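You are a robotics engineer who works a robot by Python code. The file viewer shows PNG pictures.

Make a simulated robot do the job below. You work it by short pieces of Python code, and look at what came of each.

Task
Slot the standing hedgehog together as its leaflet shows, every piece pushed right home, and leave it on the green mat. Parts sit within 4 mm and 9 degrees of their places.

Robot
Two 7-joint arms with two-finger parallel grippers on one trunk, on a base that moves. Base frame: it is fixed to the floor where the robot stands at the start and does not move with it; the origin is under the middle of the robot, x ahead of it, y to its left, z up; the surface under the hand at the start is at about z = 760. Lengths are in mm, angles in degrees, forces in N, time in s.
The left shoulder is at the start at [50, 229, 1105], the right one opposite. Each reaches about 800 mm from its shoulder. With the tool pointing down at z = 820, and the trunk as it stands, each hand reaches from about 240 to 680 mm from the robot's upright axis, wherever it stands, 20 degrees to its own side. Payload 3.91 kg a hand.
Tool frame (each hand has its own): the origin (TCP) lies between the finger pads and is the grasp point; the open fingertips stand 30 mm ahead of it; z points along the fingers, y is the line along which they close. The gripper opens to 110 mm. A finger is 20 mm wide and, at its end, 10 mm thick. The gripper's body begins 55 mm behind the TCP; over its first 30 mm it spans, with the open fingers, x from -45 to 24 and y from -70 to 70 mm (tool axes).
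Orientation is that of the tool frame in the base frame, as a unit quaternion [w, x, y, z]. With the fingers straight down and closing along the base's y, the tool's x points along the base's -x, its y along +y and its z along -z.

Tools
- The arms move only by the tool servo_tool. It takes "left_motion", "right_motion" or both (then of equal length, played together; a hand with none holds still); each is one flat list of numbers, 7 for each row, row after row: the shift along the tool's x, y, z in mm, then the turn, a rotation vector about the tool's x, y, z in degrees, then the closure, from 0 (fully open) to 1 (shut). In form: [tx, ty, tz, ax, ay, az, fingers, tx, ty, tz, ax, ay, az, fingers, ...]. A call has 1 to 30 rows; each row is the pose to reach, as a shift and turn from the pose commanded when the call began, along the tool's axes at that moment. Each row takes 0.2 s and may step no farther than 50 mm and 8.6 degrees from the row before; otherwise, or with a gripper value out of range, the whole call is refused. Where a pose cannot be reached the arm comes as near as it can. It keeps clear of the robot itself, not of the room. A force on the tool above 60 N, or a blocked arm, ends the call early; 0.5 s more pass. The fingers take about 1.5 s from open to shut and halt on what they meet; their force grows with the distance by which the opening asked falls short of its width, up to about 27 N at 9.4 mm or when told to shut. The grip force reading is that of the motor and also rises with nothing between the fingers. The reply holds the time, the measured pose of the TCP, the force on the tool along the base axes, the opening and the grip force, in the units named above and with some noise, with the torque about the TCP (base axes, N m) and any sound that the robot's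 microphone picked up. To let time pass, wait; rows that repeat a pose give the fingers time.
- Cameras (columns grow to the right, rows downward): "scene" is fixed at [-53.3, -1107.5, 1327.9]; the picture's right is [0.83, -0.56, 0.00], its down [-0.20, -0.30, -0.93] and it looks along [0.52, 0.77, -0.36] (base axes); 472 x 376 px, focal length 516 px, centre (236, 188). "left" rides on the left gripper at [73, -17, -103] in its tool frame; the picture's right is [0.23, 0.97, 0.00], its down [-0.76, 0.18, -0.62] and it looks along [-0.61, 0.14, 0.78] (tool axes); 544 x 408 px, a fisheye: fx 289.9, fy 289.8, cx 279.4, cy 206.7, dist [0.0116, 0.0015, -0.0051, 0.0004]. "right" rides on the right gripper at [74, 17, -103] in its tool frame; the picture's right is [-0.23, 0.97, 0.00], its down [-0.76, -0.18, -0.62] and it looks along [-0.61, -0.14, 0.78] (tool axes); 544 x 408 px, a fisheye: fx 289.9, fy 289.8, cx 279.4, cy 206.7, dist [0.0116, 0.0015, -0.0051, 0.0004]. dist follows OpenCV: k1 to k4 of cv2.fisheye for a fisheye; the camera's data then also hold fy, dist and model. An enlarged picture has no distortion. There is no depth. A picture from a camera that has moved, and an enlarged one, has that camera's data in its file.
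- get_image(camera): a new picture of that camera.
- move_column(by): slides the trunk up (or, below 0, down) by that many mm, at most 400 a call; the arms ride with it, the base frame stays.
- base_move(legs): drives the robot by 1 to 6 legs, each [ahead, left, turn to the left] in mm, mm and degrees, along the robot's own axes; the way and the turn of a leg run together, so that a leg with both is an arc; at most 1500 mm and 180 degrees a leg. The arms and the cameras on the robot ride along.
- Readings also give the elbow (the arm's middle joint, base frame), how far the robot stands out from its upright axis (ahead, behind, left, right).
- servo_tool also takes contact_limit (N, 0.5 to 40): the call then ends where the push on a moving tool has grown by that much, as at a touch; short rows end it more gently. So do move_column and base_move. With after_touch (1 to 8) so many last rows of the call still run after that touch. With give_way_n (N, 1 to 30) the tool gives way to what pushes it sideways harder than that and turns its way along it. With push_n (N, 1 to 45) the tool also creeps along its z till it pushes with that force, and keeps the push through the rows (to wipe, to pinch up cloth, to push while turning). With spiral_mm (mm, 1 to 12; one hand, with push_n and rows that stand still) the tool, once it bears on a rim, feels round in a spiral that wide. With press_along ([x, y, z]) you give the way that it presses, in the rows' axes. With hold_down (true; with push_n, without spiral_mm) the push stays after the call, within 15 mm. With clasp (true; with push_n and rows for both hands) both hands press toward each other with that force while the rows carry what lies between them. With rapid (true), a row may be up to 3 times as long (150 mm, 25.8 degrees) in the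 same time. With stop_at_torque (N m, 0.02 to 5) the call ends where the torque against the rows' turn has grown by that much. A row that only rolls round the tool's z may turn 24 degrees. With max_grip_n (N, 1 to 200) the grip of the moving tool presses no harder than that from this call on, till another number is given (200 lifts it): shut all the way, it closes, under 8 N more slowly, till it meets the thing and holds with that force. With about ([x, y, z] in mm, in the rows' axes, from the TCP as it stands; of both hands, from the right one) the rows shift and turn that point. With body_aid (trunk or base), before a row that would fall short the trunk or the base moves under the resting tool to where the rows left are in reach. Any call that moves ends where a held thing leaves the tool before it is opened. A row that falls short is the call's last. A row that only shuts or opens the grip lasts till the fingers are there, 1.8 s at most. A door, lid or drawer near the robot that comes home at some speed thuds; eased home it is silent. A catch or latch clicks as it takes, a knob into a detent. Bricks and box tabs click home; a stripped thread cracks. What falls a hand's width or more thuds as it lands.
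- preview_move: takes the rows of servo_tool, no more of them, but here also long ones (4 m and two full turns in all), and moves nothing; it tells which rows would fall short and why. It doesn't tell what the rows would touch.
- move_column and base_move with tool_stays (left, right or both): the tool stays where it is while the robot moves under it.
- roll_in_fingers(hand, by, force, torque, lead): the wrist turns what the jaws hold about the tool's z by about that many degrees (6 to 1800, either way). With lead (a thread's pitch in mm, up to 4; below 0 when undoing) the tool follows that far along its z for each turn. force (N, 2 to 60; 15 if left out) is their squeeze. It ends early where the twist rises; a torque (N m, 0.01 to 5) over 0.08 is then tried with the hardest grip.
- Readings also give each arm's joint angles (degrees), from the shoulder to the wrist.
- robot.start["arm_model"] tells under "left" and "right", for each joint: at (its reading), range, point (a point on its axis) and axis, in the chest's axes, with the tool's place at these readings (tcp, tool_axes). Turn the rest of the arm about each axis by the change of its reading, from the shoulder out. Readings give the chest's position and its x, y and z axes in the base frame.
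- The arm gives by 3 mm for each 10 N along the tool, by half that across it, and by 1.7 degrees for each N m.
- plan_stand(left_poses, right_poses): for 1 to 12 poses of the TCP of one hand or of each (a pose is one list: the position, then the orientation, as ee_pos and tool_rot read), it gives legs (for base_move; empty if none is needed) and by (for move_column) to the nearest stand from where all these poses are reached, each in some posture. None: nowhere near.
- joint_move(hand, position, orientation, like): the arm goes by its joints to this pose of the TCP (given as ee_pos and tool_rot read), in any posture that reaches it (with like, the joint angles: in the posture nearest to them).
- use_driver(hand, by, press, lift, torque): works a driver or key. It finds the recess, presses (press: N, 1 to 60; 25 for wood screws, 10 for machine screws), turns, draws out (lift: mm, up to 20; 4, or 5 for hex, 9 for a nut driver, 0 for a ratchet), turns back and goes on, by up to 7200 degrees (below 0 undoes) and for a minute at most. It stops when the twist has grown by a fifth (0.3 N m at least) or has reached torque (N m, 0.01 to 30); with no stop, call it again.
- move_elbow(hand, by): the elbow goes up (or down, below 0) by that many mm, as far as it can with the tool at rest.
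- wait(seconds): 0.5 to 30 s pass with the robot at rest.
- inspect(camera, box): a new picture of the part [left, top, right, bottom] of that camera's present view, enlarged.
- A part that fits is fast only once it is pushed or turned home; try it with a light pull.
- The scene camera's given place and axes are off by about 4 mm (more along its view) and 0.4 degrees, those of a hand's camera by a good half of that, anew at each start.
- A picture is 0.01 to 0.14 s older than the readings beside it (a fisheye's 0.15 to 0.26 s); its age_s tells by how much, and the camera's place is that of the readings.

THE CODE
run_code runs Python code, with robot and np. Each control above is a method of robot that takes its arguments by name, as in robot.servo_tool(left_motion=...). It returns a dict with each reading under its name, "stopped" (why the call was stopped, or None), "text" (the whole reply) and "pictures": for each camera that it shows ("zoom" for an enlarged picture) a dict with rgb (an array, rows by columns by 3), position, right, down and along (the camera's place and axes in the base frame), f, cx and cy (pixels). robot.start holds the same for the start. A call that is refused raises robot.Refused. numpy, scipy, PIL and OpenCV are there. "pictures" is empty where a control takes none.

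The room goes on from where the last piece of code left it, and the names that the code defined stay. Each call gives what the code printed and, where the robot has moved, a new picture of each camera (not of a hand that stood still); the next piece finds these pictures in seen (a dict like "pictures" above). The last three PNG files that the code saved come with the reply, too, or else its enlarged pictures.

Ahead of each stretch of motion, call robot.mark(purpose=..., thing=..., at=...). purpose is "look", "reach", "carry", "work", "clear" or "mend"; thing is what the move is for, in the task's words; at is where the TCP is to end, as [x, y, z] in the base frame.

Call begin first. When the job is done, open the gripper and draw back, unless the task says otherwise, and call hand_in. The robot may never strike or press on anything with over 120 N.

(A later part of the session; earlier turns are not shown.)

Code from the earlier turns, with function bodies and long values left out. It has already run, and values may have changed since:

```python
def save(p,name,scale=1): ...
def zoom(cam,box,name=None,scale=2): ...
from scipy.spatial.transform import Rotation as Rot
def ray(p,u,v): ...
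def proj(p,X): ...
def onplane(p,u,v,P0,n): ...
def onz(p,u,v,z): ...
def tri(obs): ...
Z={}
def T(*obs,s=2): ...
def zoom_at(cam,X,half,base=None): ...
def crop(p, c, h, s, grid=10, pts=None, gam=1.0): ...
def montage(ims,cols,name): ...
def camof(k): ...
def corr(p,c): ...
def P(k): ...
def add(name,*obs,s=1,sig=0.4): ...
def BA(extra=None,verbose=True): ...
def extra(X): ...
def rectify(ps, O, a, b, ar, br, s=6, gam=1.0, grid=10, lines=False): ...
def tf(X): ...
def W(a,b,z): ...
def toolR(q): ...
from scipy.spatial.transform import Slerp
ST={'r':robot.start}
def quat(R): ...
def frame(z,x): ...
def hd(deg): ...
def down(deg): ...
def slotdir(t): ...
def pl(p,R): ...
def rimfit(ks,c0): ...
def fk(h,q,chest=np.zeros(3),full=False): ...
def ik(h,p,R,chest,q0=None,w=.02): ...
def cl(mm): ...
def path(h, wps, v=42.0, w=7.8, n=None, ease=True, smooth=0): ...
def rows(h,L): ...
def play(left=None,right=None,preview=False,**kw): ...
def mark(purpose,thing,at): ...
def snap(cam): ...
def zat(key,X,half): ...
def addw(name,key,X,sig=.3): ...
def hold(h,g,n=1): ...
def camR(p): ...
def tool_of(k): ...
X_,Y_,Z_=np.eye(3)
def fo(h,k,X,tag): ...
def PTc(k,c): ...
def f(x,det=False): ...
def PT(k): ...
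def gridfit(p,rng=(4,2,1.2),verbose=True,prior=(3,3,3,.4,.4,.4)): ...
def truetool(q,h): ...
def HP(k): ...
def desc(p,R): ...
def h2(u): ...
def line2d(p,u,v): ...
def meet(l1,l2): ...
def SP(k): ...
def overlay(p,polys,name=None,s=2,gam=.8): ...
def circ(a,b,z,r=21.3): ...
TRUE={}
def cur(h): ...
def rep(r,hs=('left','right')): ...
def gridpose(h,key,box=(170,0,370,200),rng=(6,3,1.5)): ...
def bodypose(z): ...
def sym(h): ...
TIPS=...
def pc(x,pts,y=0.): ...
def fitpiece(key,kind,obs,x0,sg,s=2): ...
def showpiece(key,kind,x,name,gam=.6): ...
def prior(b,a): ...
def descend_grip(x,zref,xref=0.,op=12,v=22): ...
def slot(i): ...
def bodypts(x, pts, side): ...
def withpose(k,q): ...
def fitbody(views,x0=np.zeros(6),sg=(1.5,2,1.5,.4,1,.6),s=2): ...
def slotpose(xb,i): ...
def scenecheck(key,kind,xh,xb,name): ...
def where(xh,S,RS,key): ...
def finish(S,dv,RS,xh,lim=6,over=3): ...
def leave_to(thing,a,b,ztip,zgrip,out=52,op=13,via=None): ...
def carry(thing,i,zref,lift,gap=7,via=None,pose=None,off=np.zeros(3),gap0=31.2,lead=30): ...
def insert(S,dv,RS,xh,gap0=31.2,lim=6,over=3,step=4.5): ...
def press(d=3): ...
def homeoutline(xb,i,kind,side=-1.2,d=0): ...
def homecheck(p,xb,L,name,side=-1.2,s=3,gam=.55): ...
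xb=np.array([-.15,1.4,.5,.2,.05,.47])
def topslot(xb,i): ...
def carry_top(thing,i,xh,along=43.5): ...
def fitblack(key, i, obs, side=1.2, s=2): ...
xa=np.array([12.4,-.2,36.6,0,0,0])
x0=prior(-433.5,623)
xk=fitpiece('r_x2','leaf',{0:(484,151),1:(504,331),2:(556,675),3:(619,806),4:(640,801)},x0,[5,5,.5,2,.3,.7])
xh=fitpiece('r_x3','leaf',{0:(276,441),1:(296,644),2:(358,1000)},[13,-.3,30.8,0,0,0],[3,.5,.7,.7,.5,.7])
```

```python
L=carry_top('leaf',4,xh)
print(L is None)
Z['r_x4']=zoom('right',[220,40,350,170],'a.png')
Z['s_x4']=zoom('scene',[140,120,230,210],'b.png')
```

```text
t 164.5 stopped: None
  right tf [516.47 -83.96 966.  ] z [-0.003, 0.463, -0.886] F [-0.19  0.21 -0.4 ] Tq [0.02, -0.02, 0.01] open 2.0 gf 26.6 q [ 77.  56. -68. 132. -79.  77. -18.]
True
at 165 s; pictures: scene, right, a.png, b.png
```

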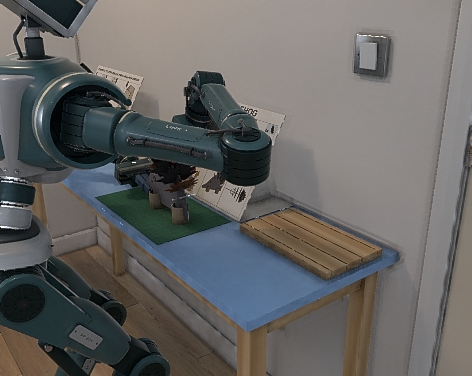

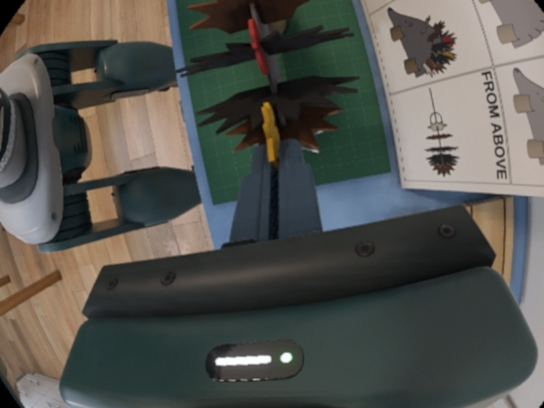

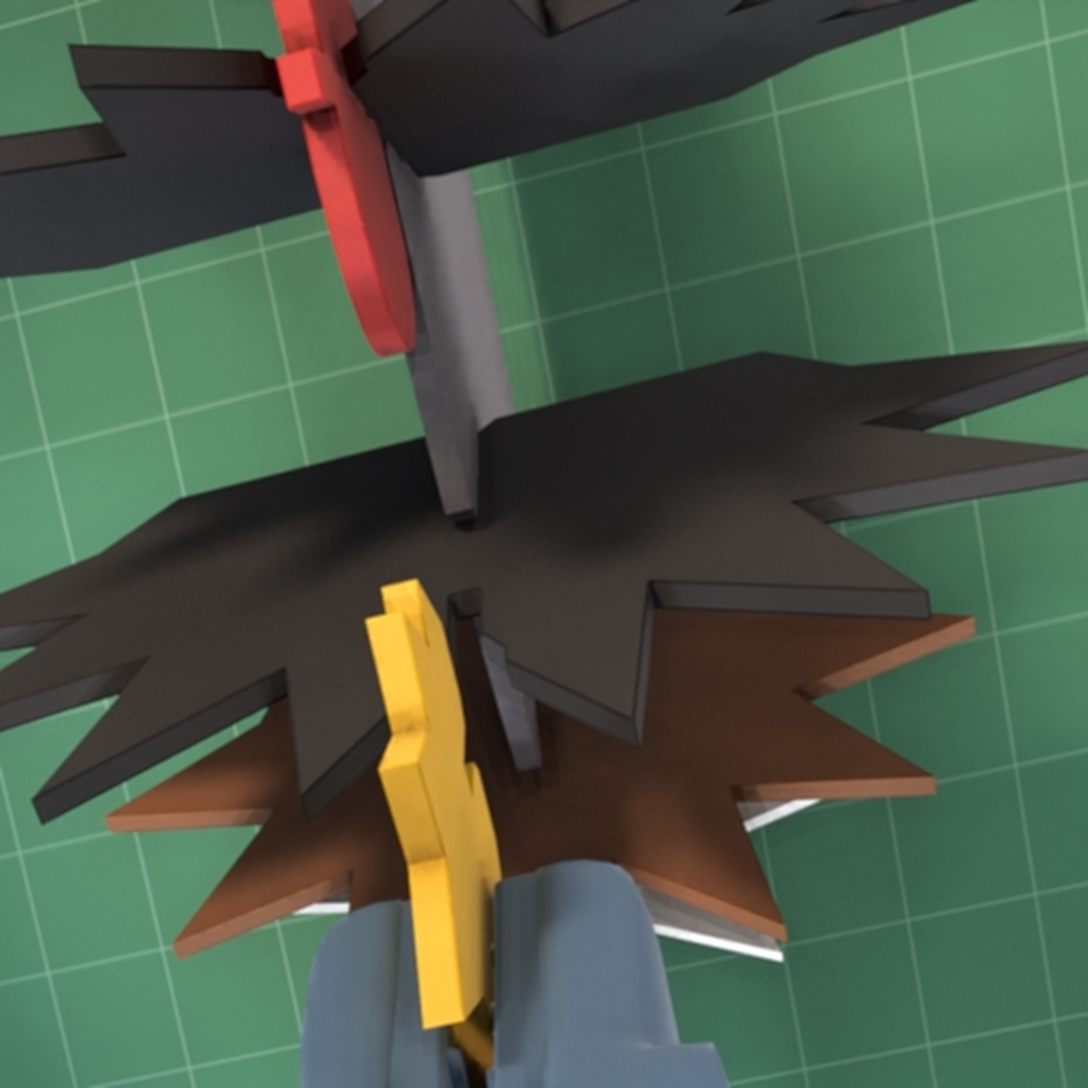

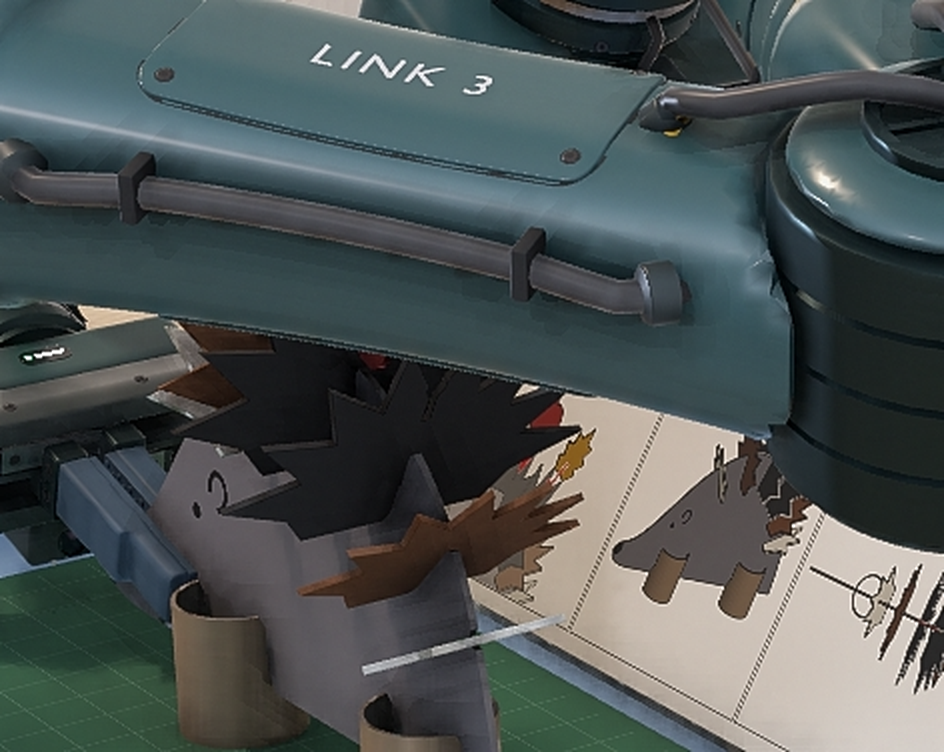

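```python
q=gridpose('right','r_x5',box=(150,0,420,230))
Z['r_x6']=zoom('right',[190,30,370,210],'a.png')
im=rectify(PT('r_x4'),Y_*0.85,-X_,-Z_,(-40,15),(-60,0),s=14,gam=1.5,grid=5);im.save('b.png')
print(TIPS['black'])
```

```text
gridfit n 293 med res 0.001 shift [ 1.83 -2.4   2.42] rot [ 0.03  0.06 -0.37]
right grid p [518.56 -86.29 969.57]  x [-0.0035, 0.8864, 0.4629] z [-0.0084, 0.4629, -0.8864]
[(63.6, 785.1), (55.3, 810.6), (37.8, 830.8), (13.4, 841.8), (-13.4, 841.8), (-37.8, 830.8), (-55.3, 810.6), (-63.6, 785.1)]
at 165 s; pictures: a.png, b.png
```

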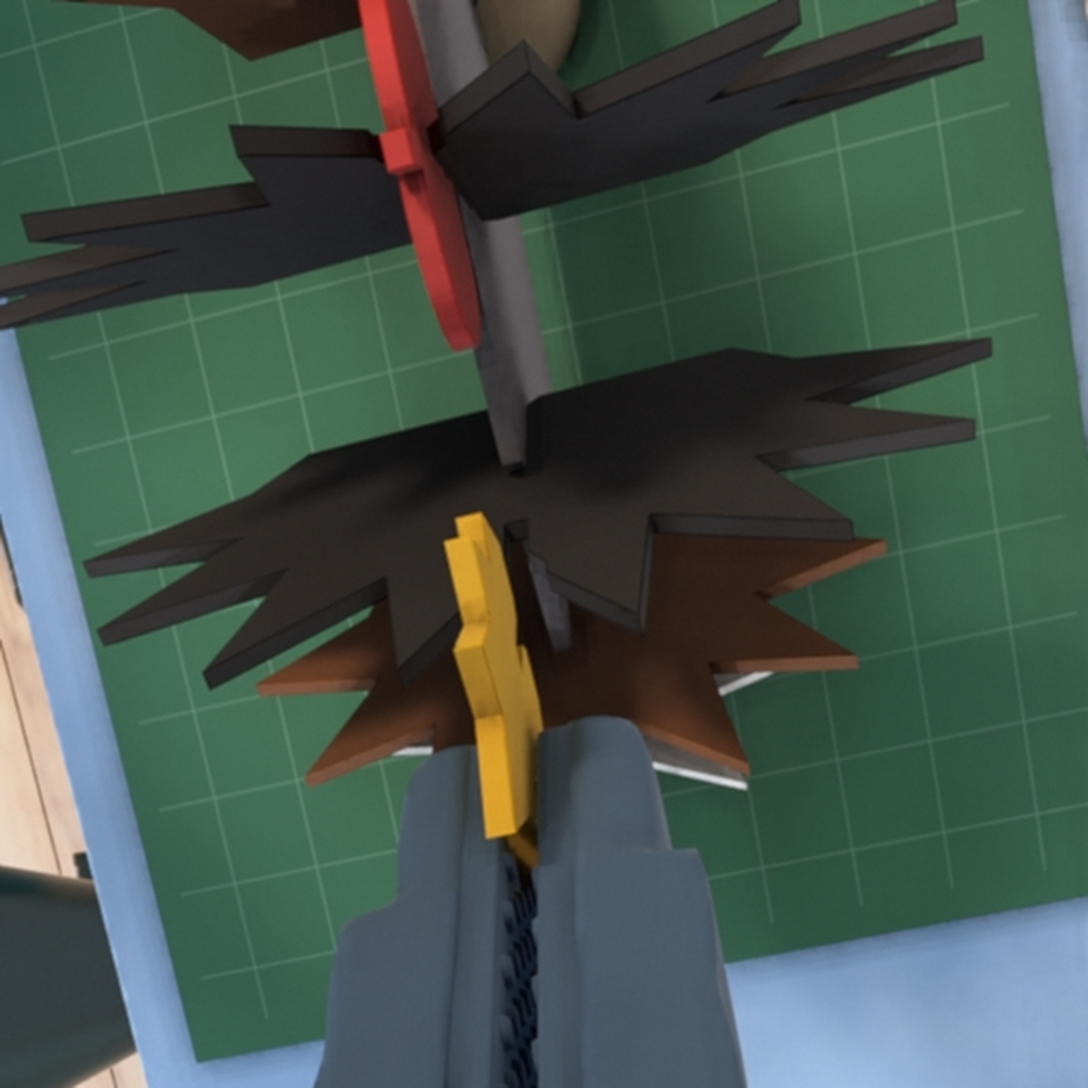

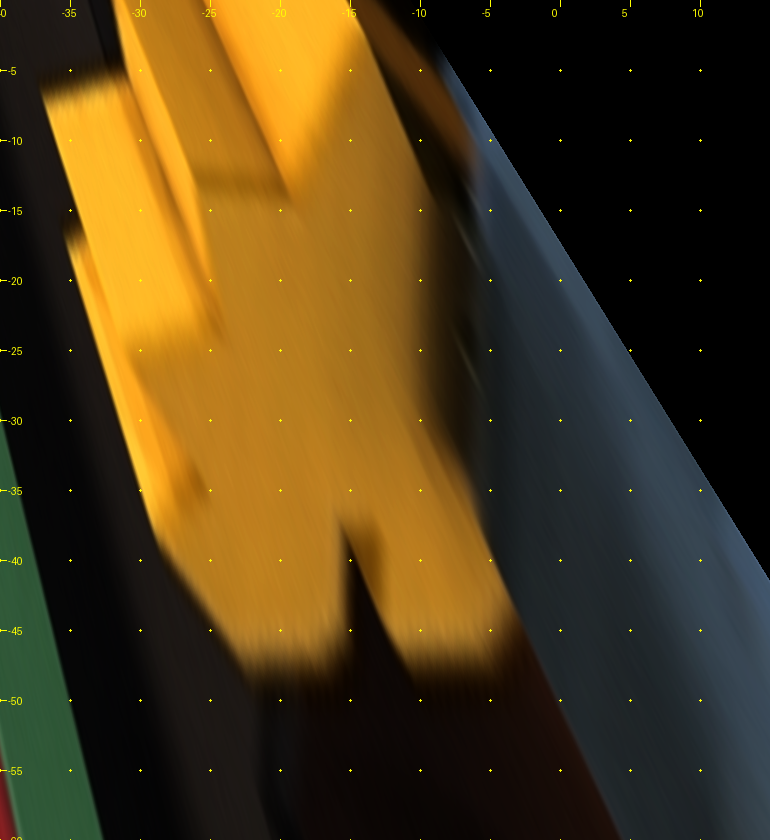

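```python
xl=np.array([14.05,-.36,36.8])
T_,dv,Rn=fitblack('r_x6',4,{0:(84,563),1:(98,629),2:(204,671),3:(399,666),4:(638,612),5:(851,521),6:(973,420),7:(990,339)})
pt,Rt=TRUE['right']
print('T tf',tf(T_),'dv',dv, 'T in tool',Rt.T@(T_-pt),'rot',np.degrees(Rot.from_matrix(Rt.T@Rn).as_rotvec()))
tt=lambda X:(np.array(X)-pt)@Rt
# overlay: top slot of black
sl=[T_+Rn[:,0]*1.2+Rn[:,1]*y+dv*d for y,d in ((-1.4,10),(-1.4,0),(1.4,0),(1.4,10))]
sl2=[T_-Rn[:,0]*1.2+Rn[:,1]*y+dv*d for y,d in ((-1.4,10),(-1.4,0),(1.4,0),(1.4,10))]
Z['r_x7']=zoom('right',[255,95,305,145])
overlay(PT('r_x7'),[(tt(sl),'yellow'),(tt(sl2),'cyan')],'c.png',gam=.5)
```

```text
black [-0.16  1.02  0.76 -2.98 -0.02  0.24] res [-0.1  0.   0.3 -0.1 -0.1 -0.1 -0.1  0.2  0.1  0.   0.1 -0.2 -0.2 -0.   0.1  0.1]
T tf [518.08 -37.47 903.39] dv [ 0.03 -0.51  0.86] T in tool [12.65  0.25 81.26] rot [-0.24  3.    0.04]
at 165 s; pictures: c.png
```

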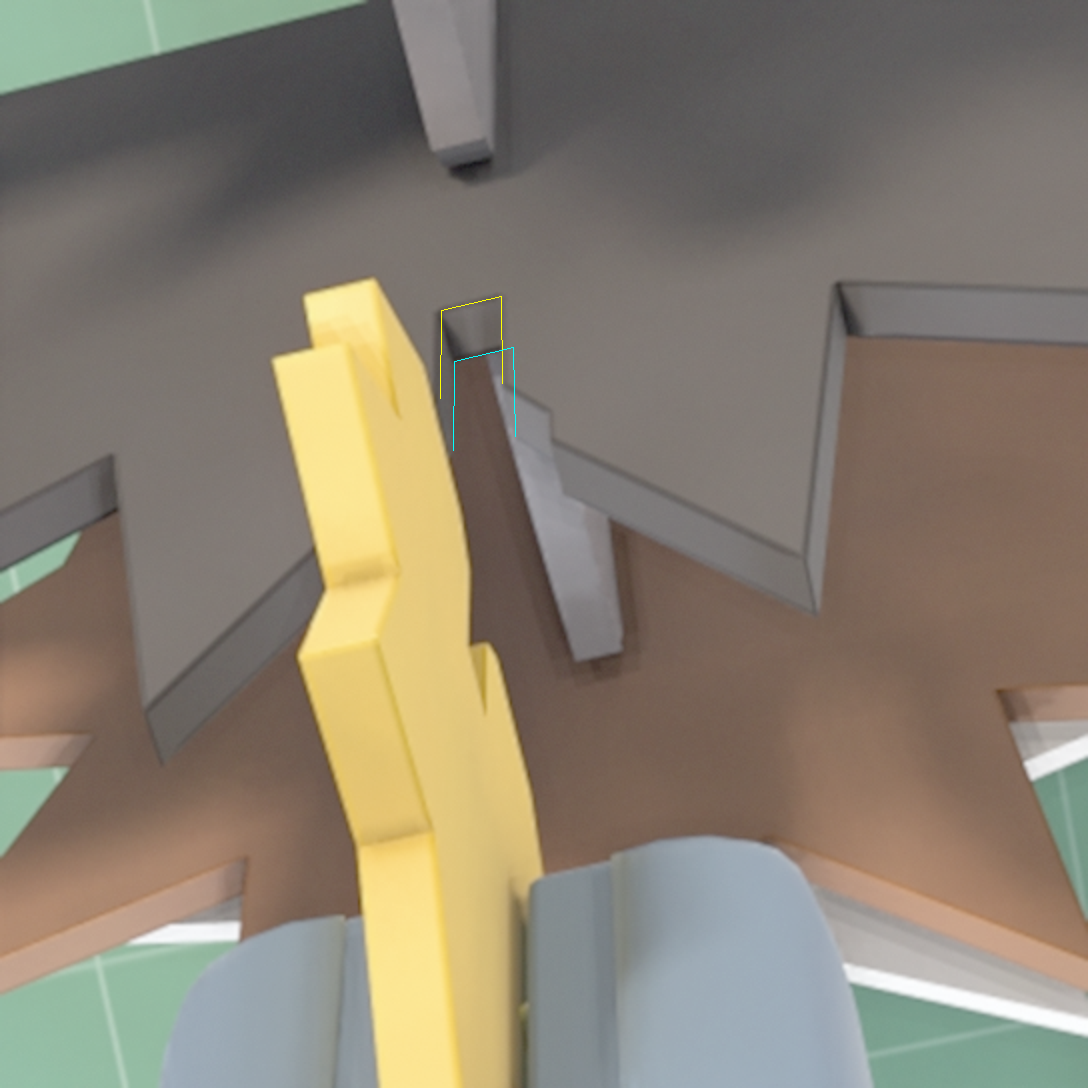

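```python
mark('carry','leaf',T_-Rn@xl)
Rm=Slerp([0,1],Rot.from_matrix([Rt,Rn]))(.6).as_matrix()
r=play(right=[(T_+dv*40-Rm@xl,Rm,1.)]+[(T_+dv*d-Rn@xl,Rn,1.) for d in (34,28,25)],contact_limit=3)
q=gridpose('right','r_x8',box=(150,0,420,230))
Z['r_x9']=zoom('right',[175,20,385,230],'a.png')
Z['r_x10']=zoom('right',[255,105,305,155],'b.png')
```

```text
t 165.8 stopped: None
  right tf [517.9  -80.92 947.9 ] z [-0.002, 0.509, -0.861] F [ 0.79 -0.13 -0.1 ] Tq [0.03, -0.01, -0.02] open 2.0 gf 27.2 q [ 73.  58. -68. 133. -81.  72. -20.]
gridfit n 275 med res 0.004 shift [ 0.45 -3.32  2.51] rot [ 0.06 -0.02 -0.24]
right grid p [519.33 -82.6  949.42]  x [-0.0072, 0.8611, 0.5084] z [-0.0059, 0.5083, -0.8611]
at 166 s; pictures: scene, right, a.png, b.png
```

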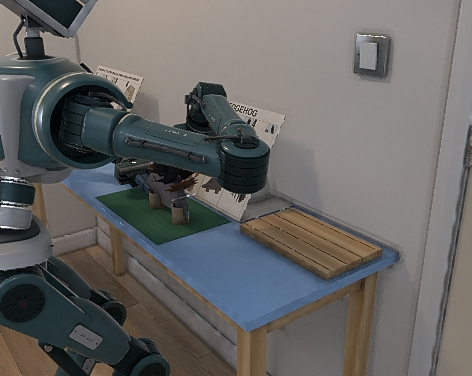

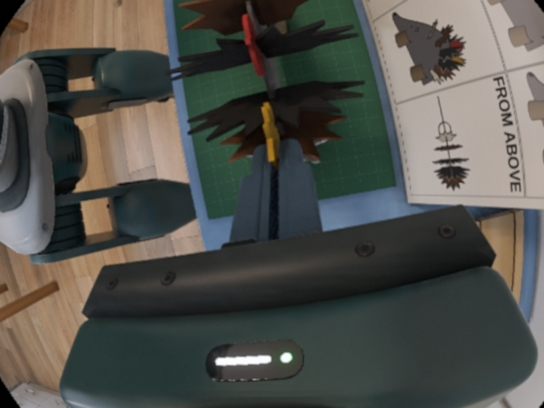

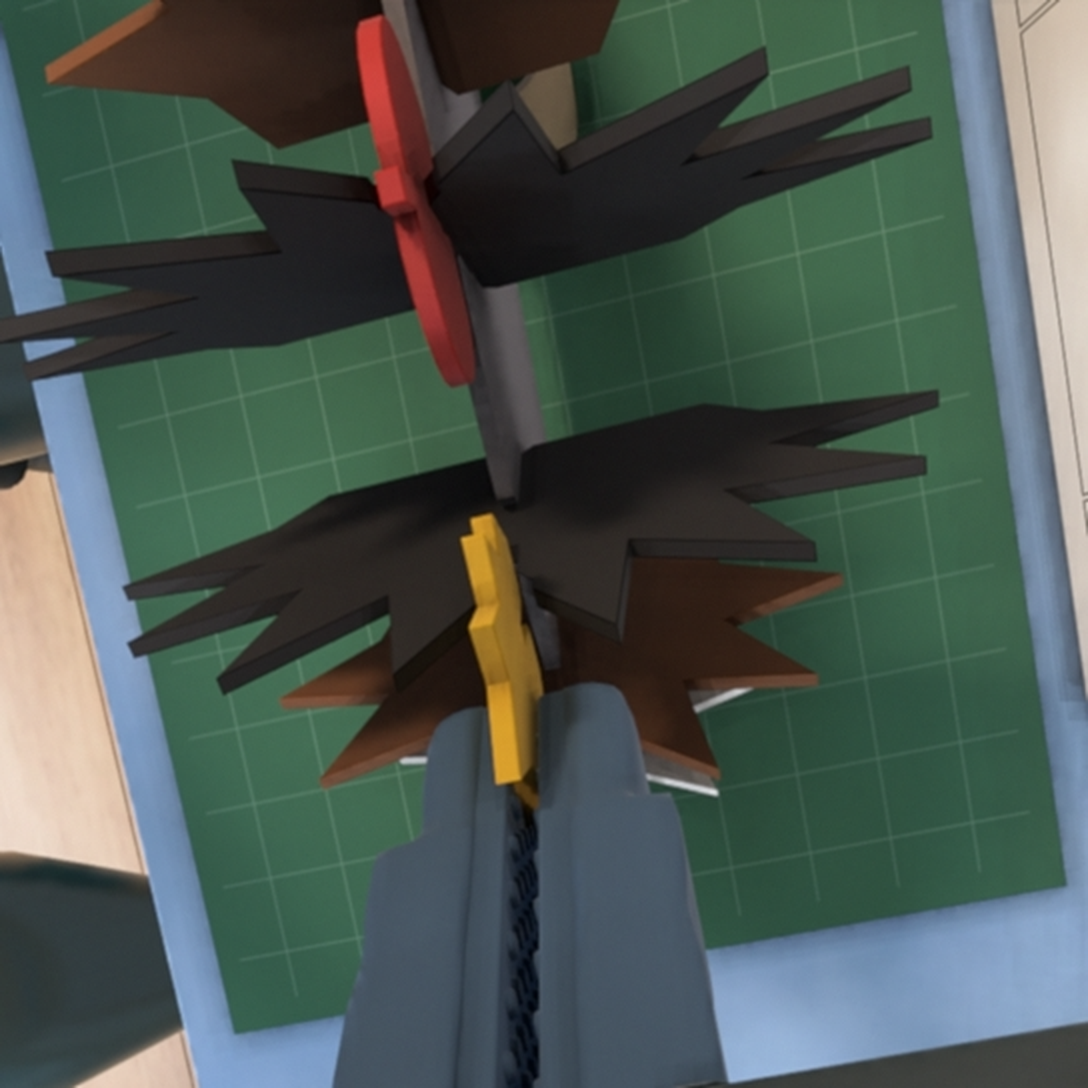

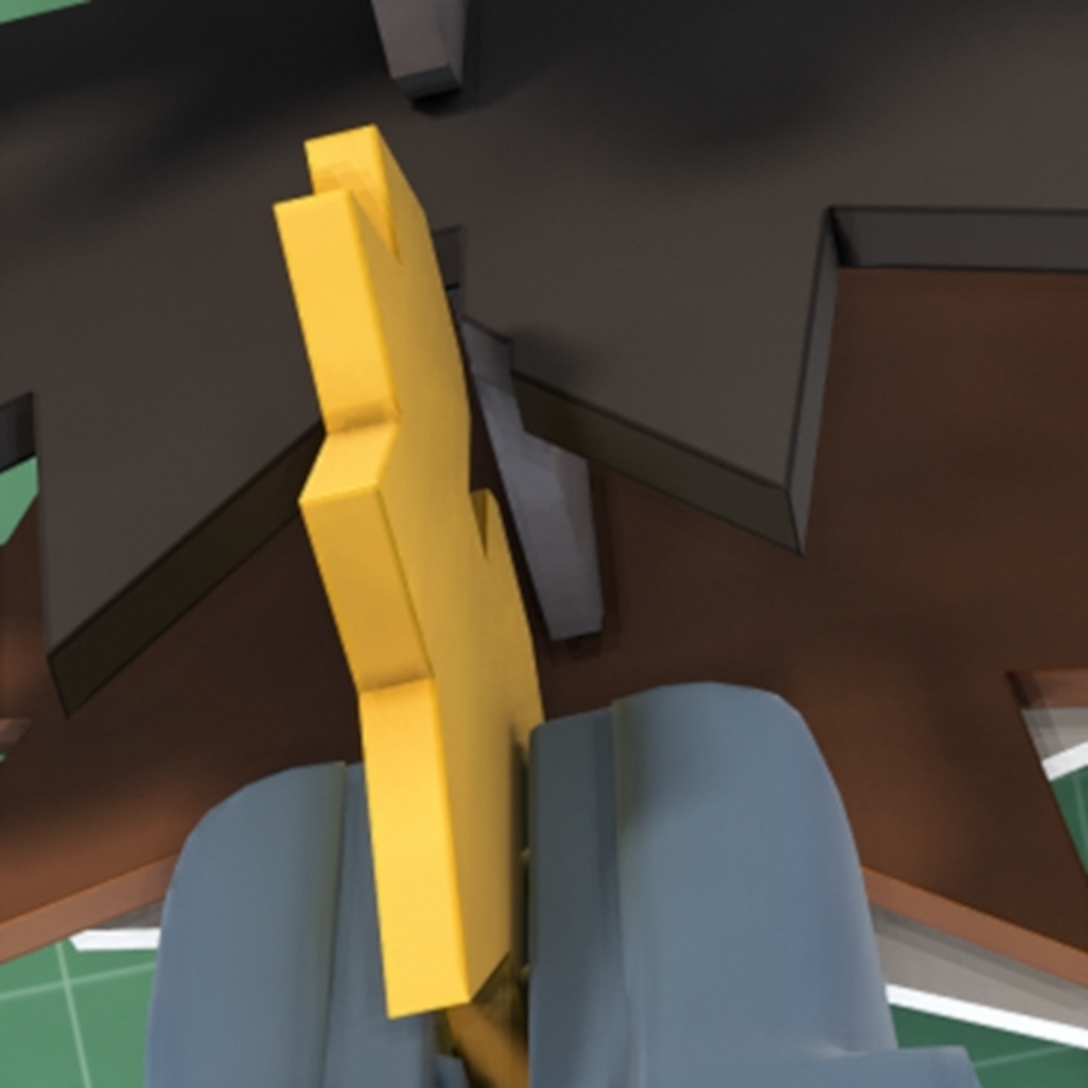

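```python
T_,dv,Rn=fitblack('r_x9',4,{0:(123,587),1:(127,643),2:(217,678),3:(392,674),4:(618,624),5:(815,542),6:(926,457),7:(937,391)})
pt,Rt=TRUE['right']
print('T tf',tf(T_),'dv',dv, 'T in tool',Rt.T@(T_-pt),'rot',np.degrees(Rot.from_matrix(Rt.T@Rn).as_rotvec()))
print('leaf slot rel. T', Rn.T@(pt+Rt@xl-T_))
tt=lambda X:(np.array(X)-pt)@Rt
sl=[T_+Rn[:,0]*1.2+Rn[:,1]*y+dv*d for y,d in ((-1.4,10),(-1.4,0),(1.4,0),(1.4,10))]
sl2=[T_-Rn[:,0]*1.2+Rn[:,1]*y+dv*d for y,d in ((-1.4,10),(-1.4,0),(1.4,0),(1.4,10))]
overlay(PT('r_x10'),[(tt(sl),'red'),(tt(sl2),'cyan')],'c.png',gam=.5)
```

```text
black [-0.23  1.22  0.36 -3.17 -0.02  0.25] res [-0.2  0.1  0.3 -0.1 -0.1 -0.   0.1  0.  -0.   0.   0.1 -0.  -0.3 -0.   0.2  0. ]
T tf [518.16 -37.55 903.8 ] dv [ 0.03 -0.51  0.86] T in tool [15.61 -0.7  62.2 ] rot [-0.08  0.22  0.28]
leaf slot rel. T [ -1.46   0.38 -25.4 ]
at 166 s; pictures: c.png
```

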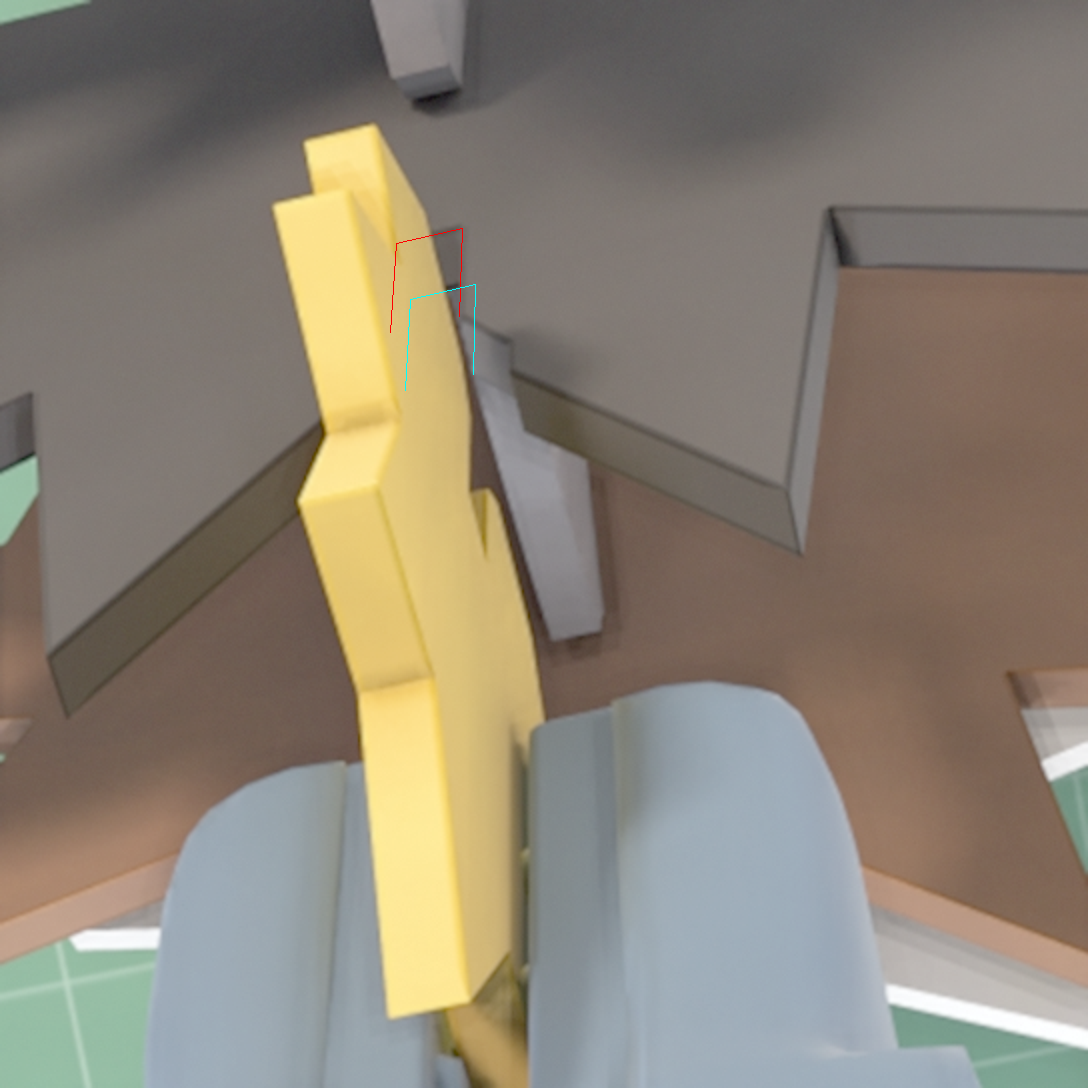

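```python
mark('work','leaf',T_-Rn@xl)
off=-Rn[:,0]*.3
r=play(right=[(T_+off+dv*d-Rt@xl,Rt,1.) for d in (22.6,21,18,14,11,8,5,2,0,-2.5)],contact_limit=4)
q=gridpose('right','r_x11',box=(150,0,420,230))
pt,Rt=TRUE['right'];print('leaf slot rel. T', Rn.T@(pt+Rt@xl-T_))
Z['r_x12']=zoom('right',[175,20,385,230],'a.png')
Z['r_x13']=zoom('right',[250,95,310,155],'b.png')
```

```text
t 168.4 stopped: stopped in row 10 (right hand): the force on the tool changed by as much as was asked; the commanded pose now lies on the row's line, as far along as the tool got
  right tf [518.55 -68.14 925.9 ] z [-0.004, 0.51, -0.86] F [-0.55  1.22  0.3 ] Tq [0.01, -0.02, 0.02] open 2.0 gf 26.9 q [ 71.  55. -71. 132. -86.  71. -19.]
gridfit n 251 med res 0.004 shift [ 0.97 -2.74  0.64] rot [ 0.1   0.04 -0.2 ]
right grid p [519.74 -68.13 928.05]  x [-0.0069, 0.8609, 0.5088] z [-0.0057, 0.5088, -0.8609]
leaf slot rel. T [0.06 0.92 0.36]
at 168 s; pictures: scene, right, a.png, b.png
```

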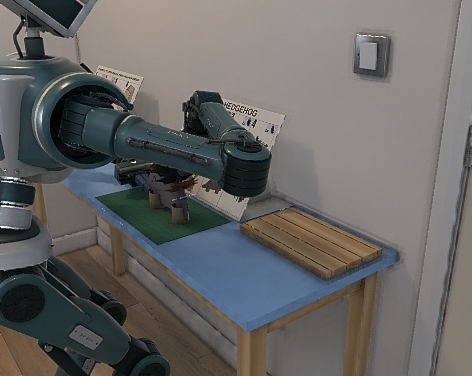

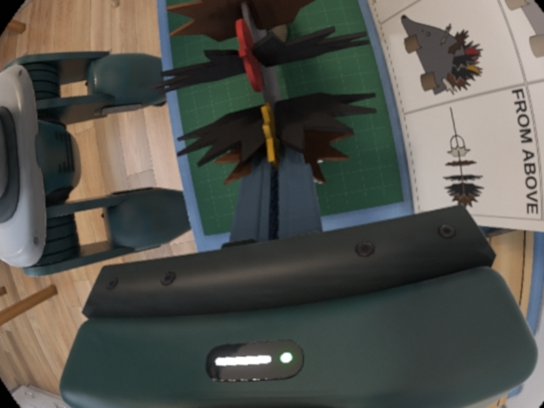

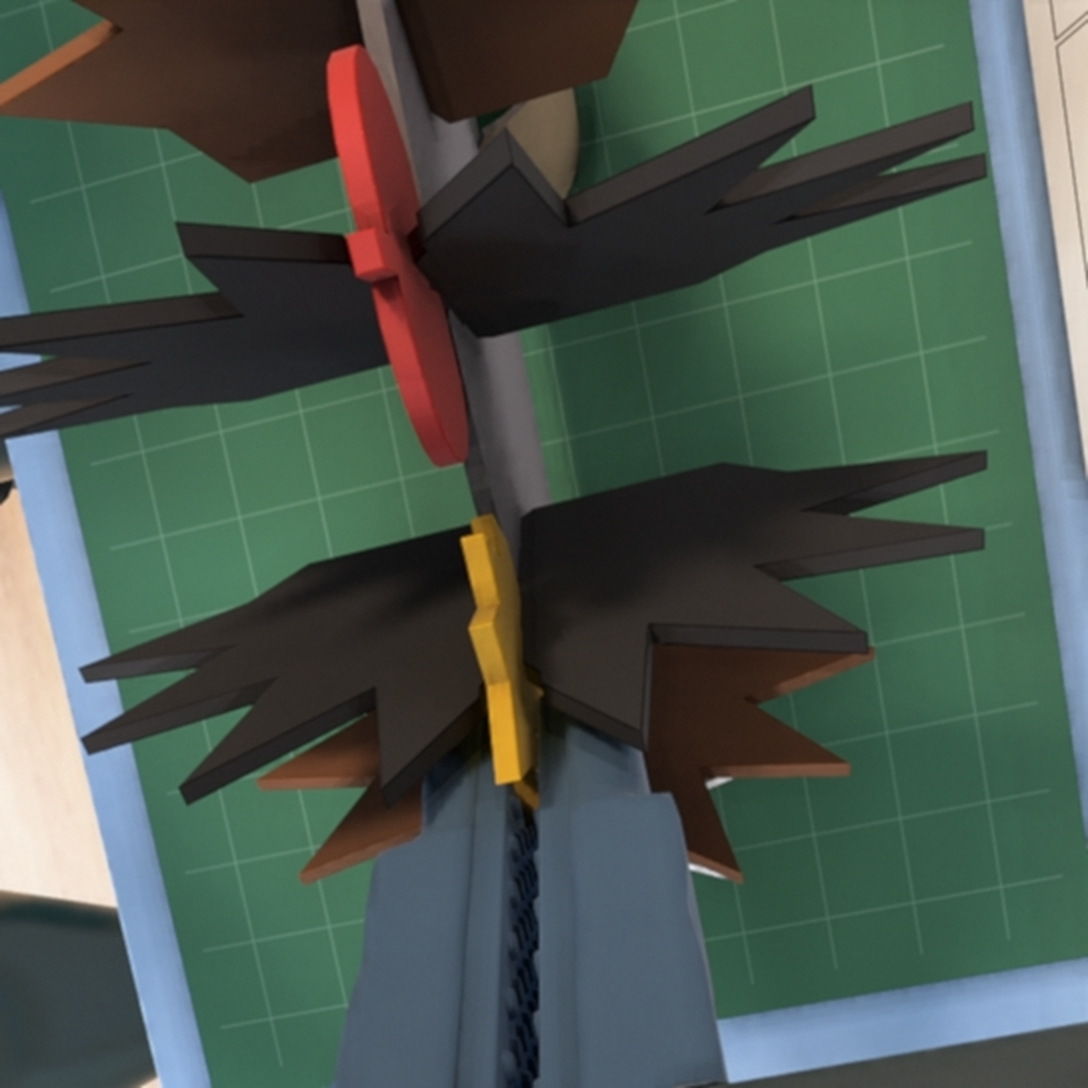

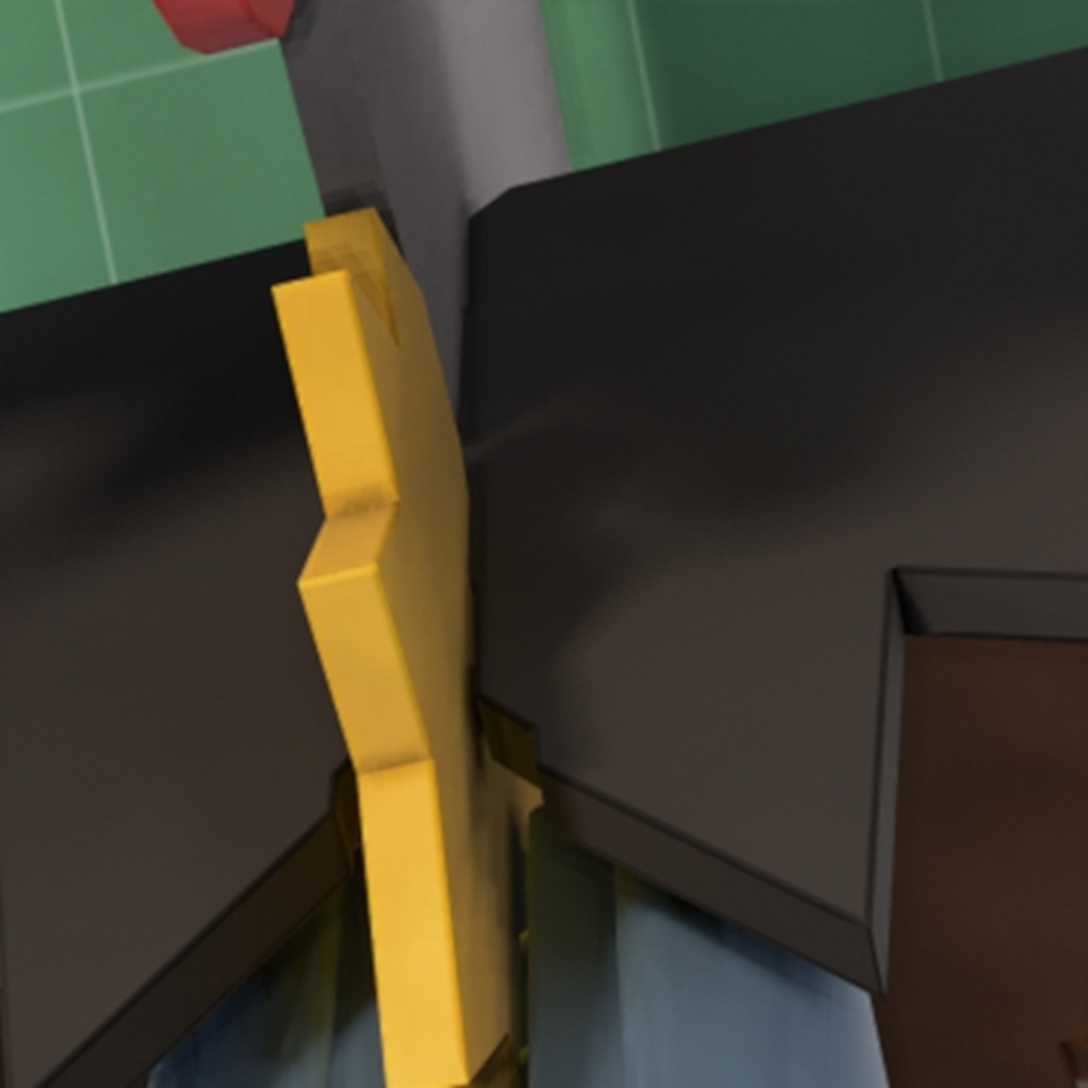

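```python
T2,dv2,Rn2=fitblack('r_x12',4,{0:(78,668),1:(80,738),2:(179,788),3:(382,788),4:(641,733),5:(866,632),6:(983,530),7:(986,452)})
print('leaf slot rel. T', Rn2.T@(pt+Rt@xl-T2),'rot',np.degrees(Rot.from_matrix(Rt.T@Rn2).as_rotvec()))
xh2=fitpiece('r_x13','leaf',{0:(309,279),1:(339,575),2:(426,1083)},xh,[2,.5,.7,.7,1,.7])
# leaflet pictures for a last comparison
zoom('right',[405,10,500,105],'a.png');
zoom('left',[180,0,380,200],'b.png');
```

```text
black [-0.63  1.07  0.59 -2.35  0.99  0.23] res [-0.1  0.1  0.2 -0.1 -0.1 -0.1 -0.1  0.1  0.1 -0.1  0.1  0.1 -0.3 -0.   0.1 -0. ]
leaf slot rel. T [-0.19  0.02  0.14] rot [ 0.93 -0.63  0.28]
piece in tool [14.03 -0.44 30.98 -0.01  0.2  -0.04] res [ 0.06  0.1  -0.11 -0.3   0.07  0.2 ]
at 168 s; pictures: a.png, b.png
```

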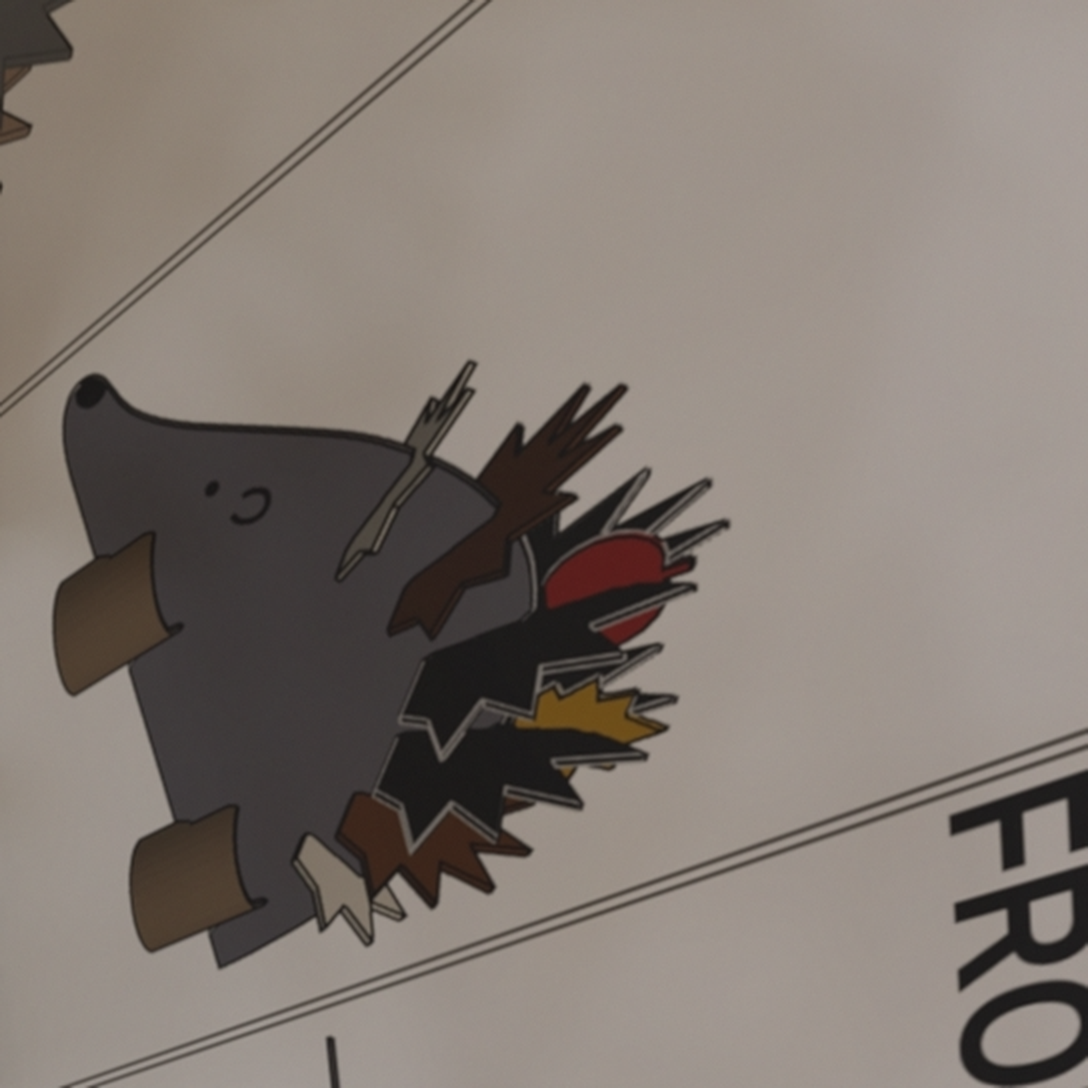

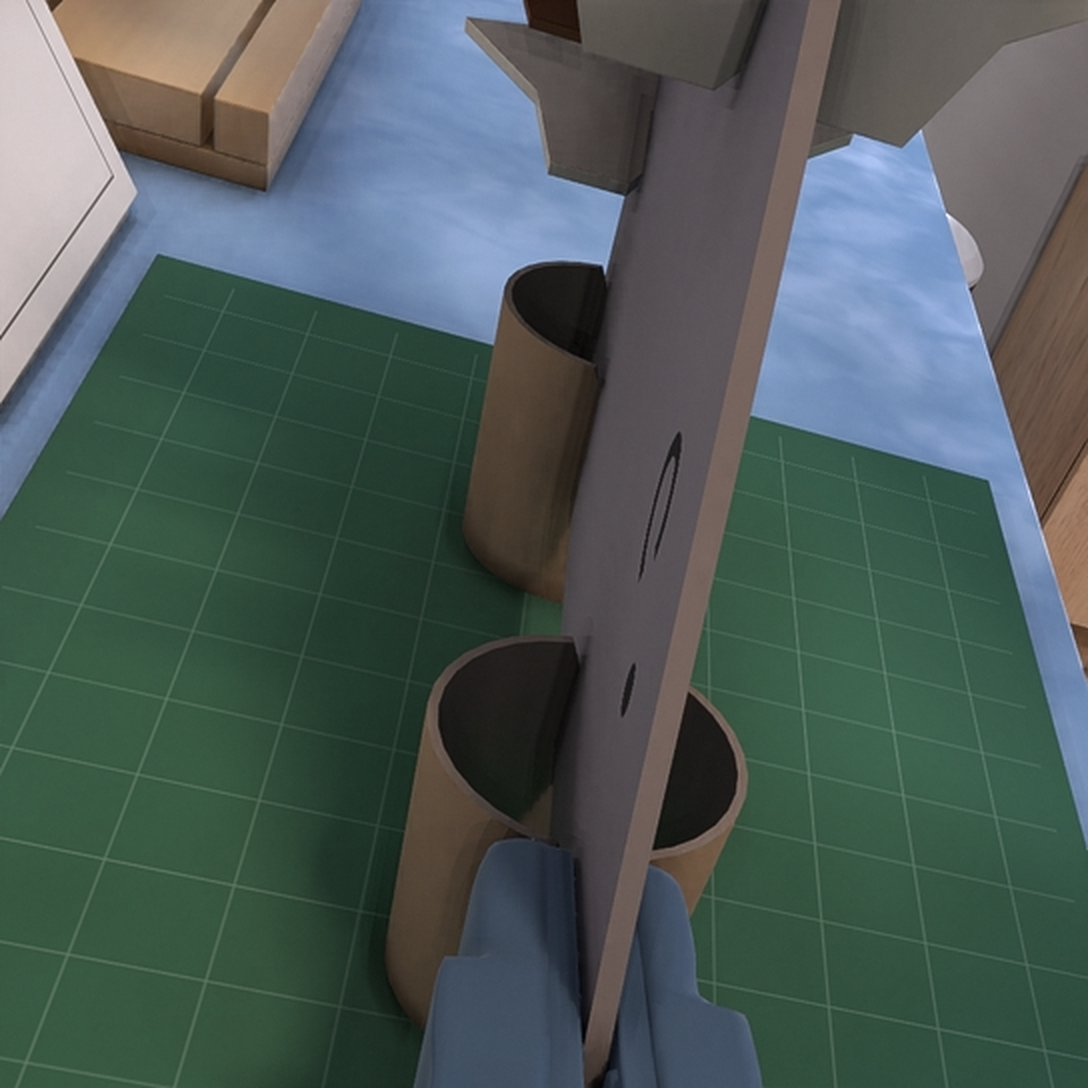

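```python
p,R=cur('right')
t=p-R[:,2]*125+W(-10,-25,-10)-W(0,0,0)
L=path('right',[(p-R[:,2]*55,R,cl(15)),(t,R,cl(45))],smooth=1,v=36)
play(right=L,preview=True)
mark('clear','leaf',t)
play(right=[(p,R,cl(13))])
TRUE.pop('right',None)
p,R=cur('right')
t=p-R[:,2]*125+W(-10,-25,-10)-W(0,0,0)
L=path('right',[(p-R[:,2]*20,R,cl(13)),(p-R[:,2]*55,R,cl(16)),(t,R,cl(45))],smooth=1,v=36)
play(right=L)
Z['r_y1']=zoom('right',[190,0,350,130],'a.png')
Z['s_y1']=zoom('scene',[120,120,230,230],'b.png')
```

```text
every row is in reach
t 169.0 stopped: None
  right tf [518.56 -67.94 925.9 ] z [0.002, 0.515, -0.857] F [ 0.69 -0.33  0.6 ] Tq [-0.01, 0.0, -0.04] open 13.0 gf 0.0 q [ 71.  55. -71. 133. -86.  70. -19.]
t 170.5 stopped: None
  right tf [ 507.19 -155.43 1025.3 ] z [0.006, 0.516, -0.856] F [ 0.48 -0.42 -0.5 ] Tq [0.01, 0.0, 0.01] open 44.8 gf 0.0 q [ 79.  71. -57. 130. -62.  82. -31.]
at 171 s; pictures: scene, right, a.png, b.png
```

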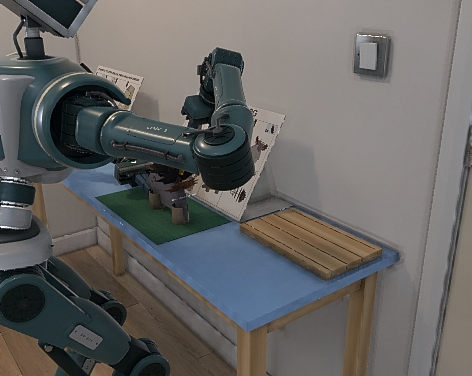

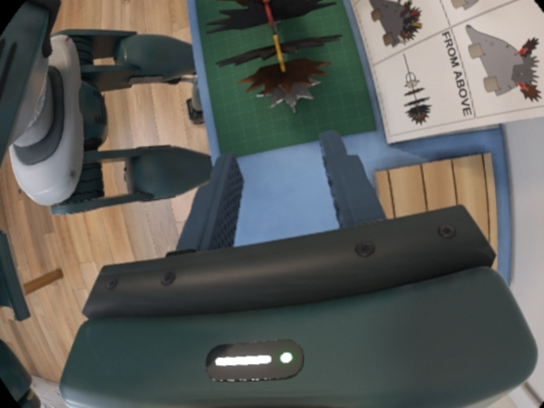

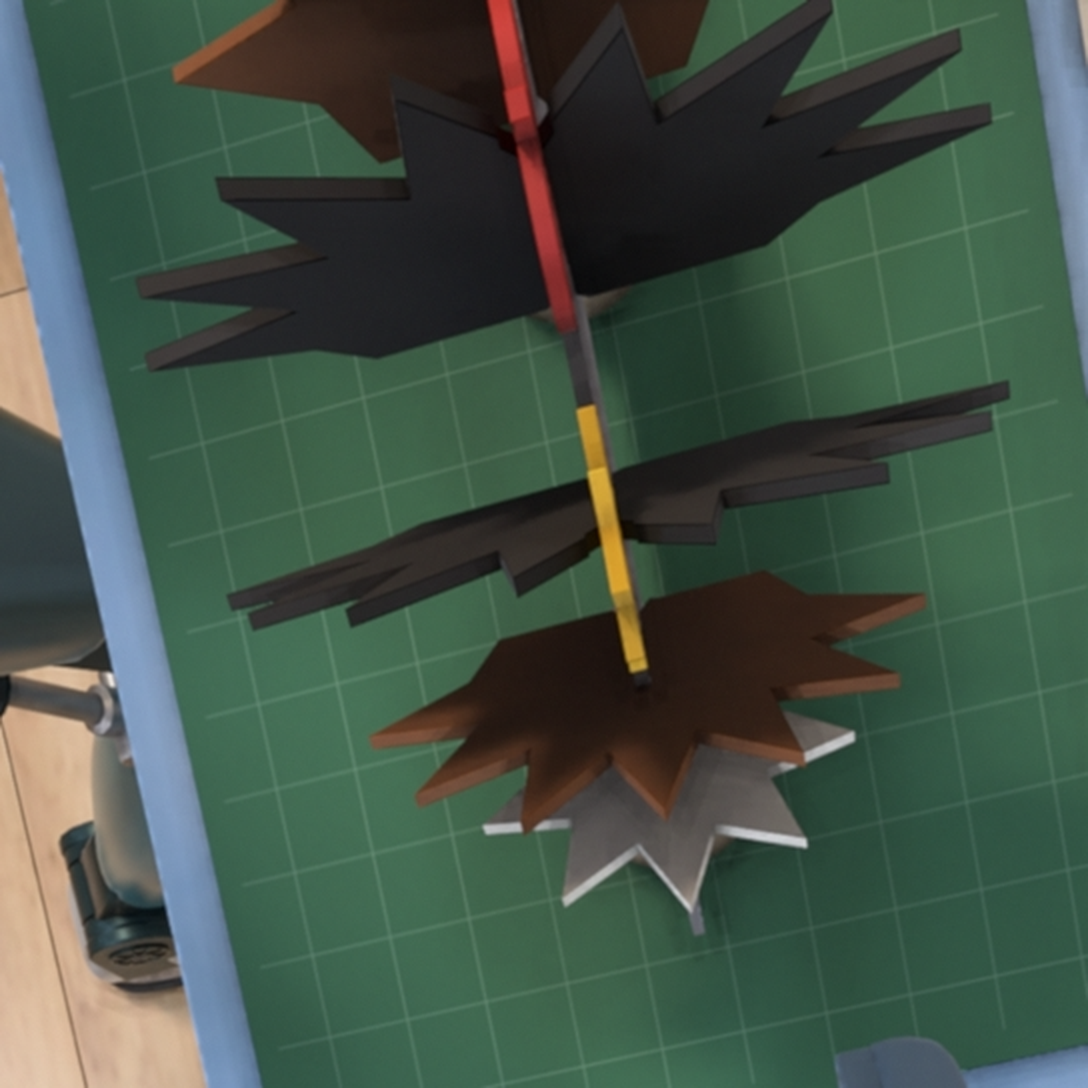

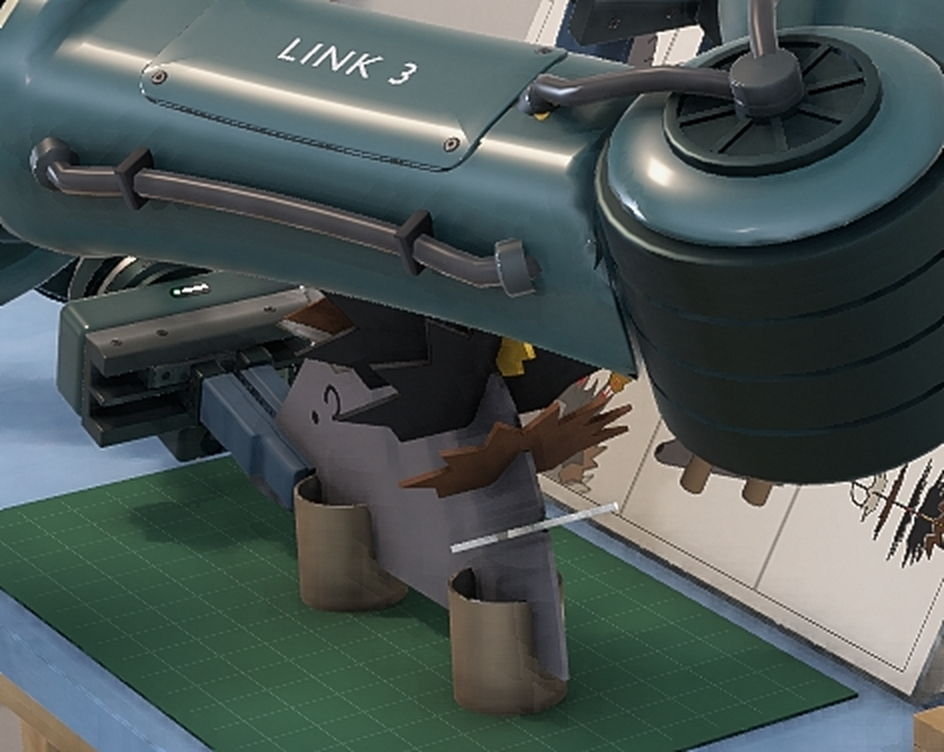

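```python
p,R=cur('left')
print(tf(p),ST['r']['left_force'] if 'left_force' in ST['r'] else [k for k in ST['r'] if 'left' in k])
R2=R@Rot.from_rotvec(np.radians([0,14,0])).as_matrix()
print(R2[:,2])
t=W(505,262,915)
L=path('left',[(p-R[:,2]*45,R,cl(24)),(t,R2,cl(45))],smooth=1,v=34)
play(left=L,preview=True)
```

```text
[517.23 145.62 808.8 ] ['left_ee_pos', 'left_tool_rot', 'left_contact_force', 'left_torque', 'left_opening', 'left_gripper_force', 'left_joint angles', 'left_elbow', 'trunk travel left (down, up)']
[ 0.04 -1.   -0.05]
every row is in reach
at 171 s; pictures: scene
```

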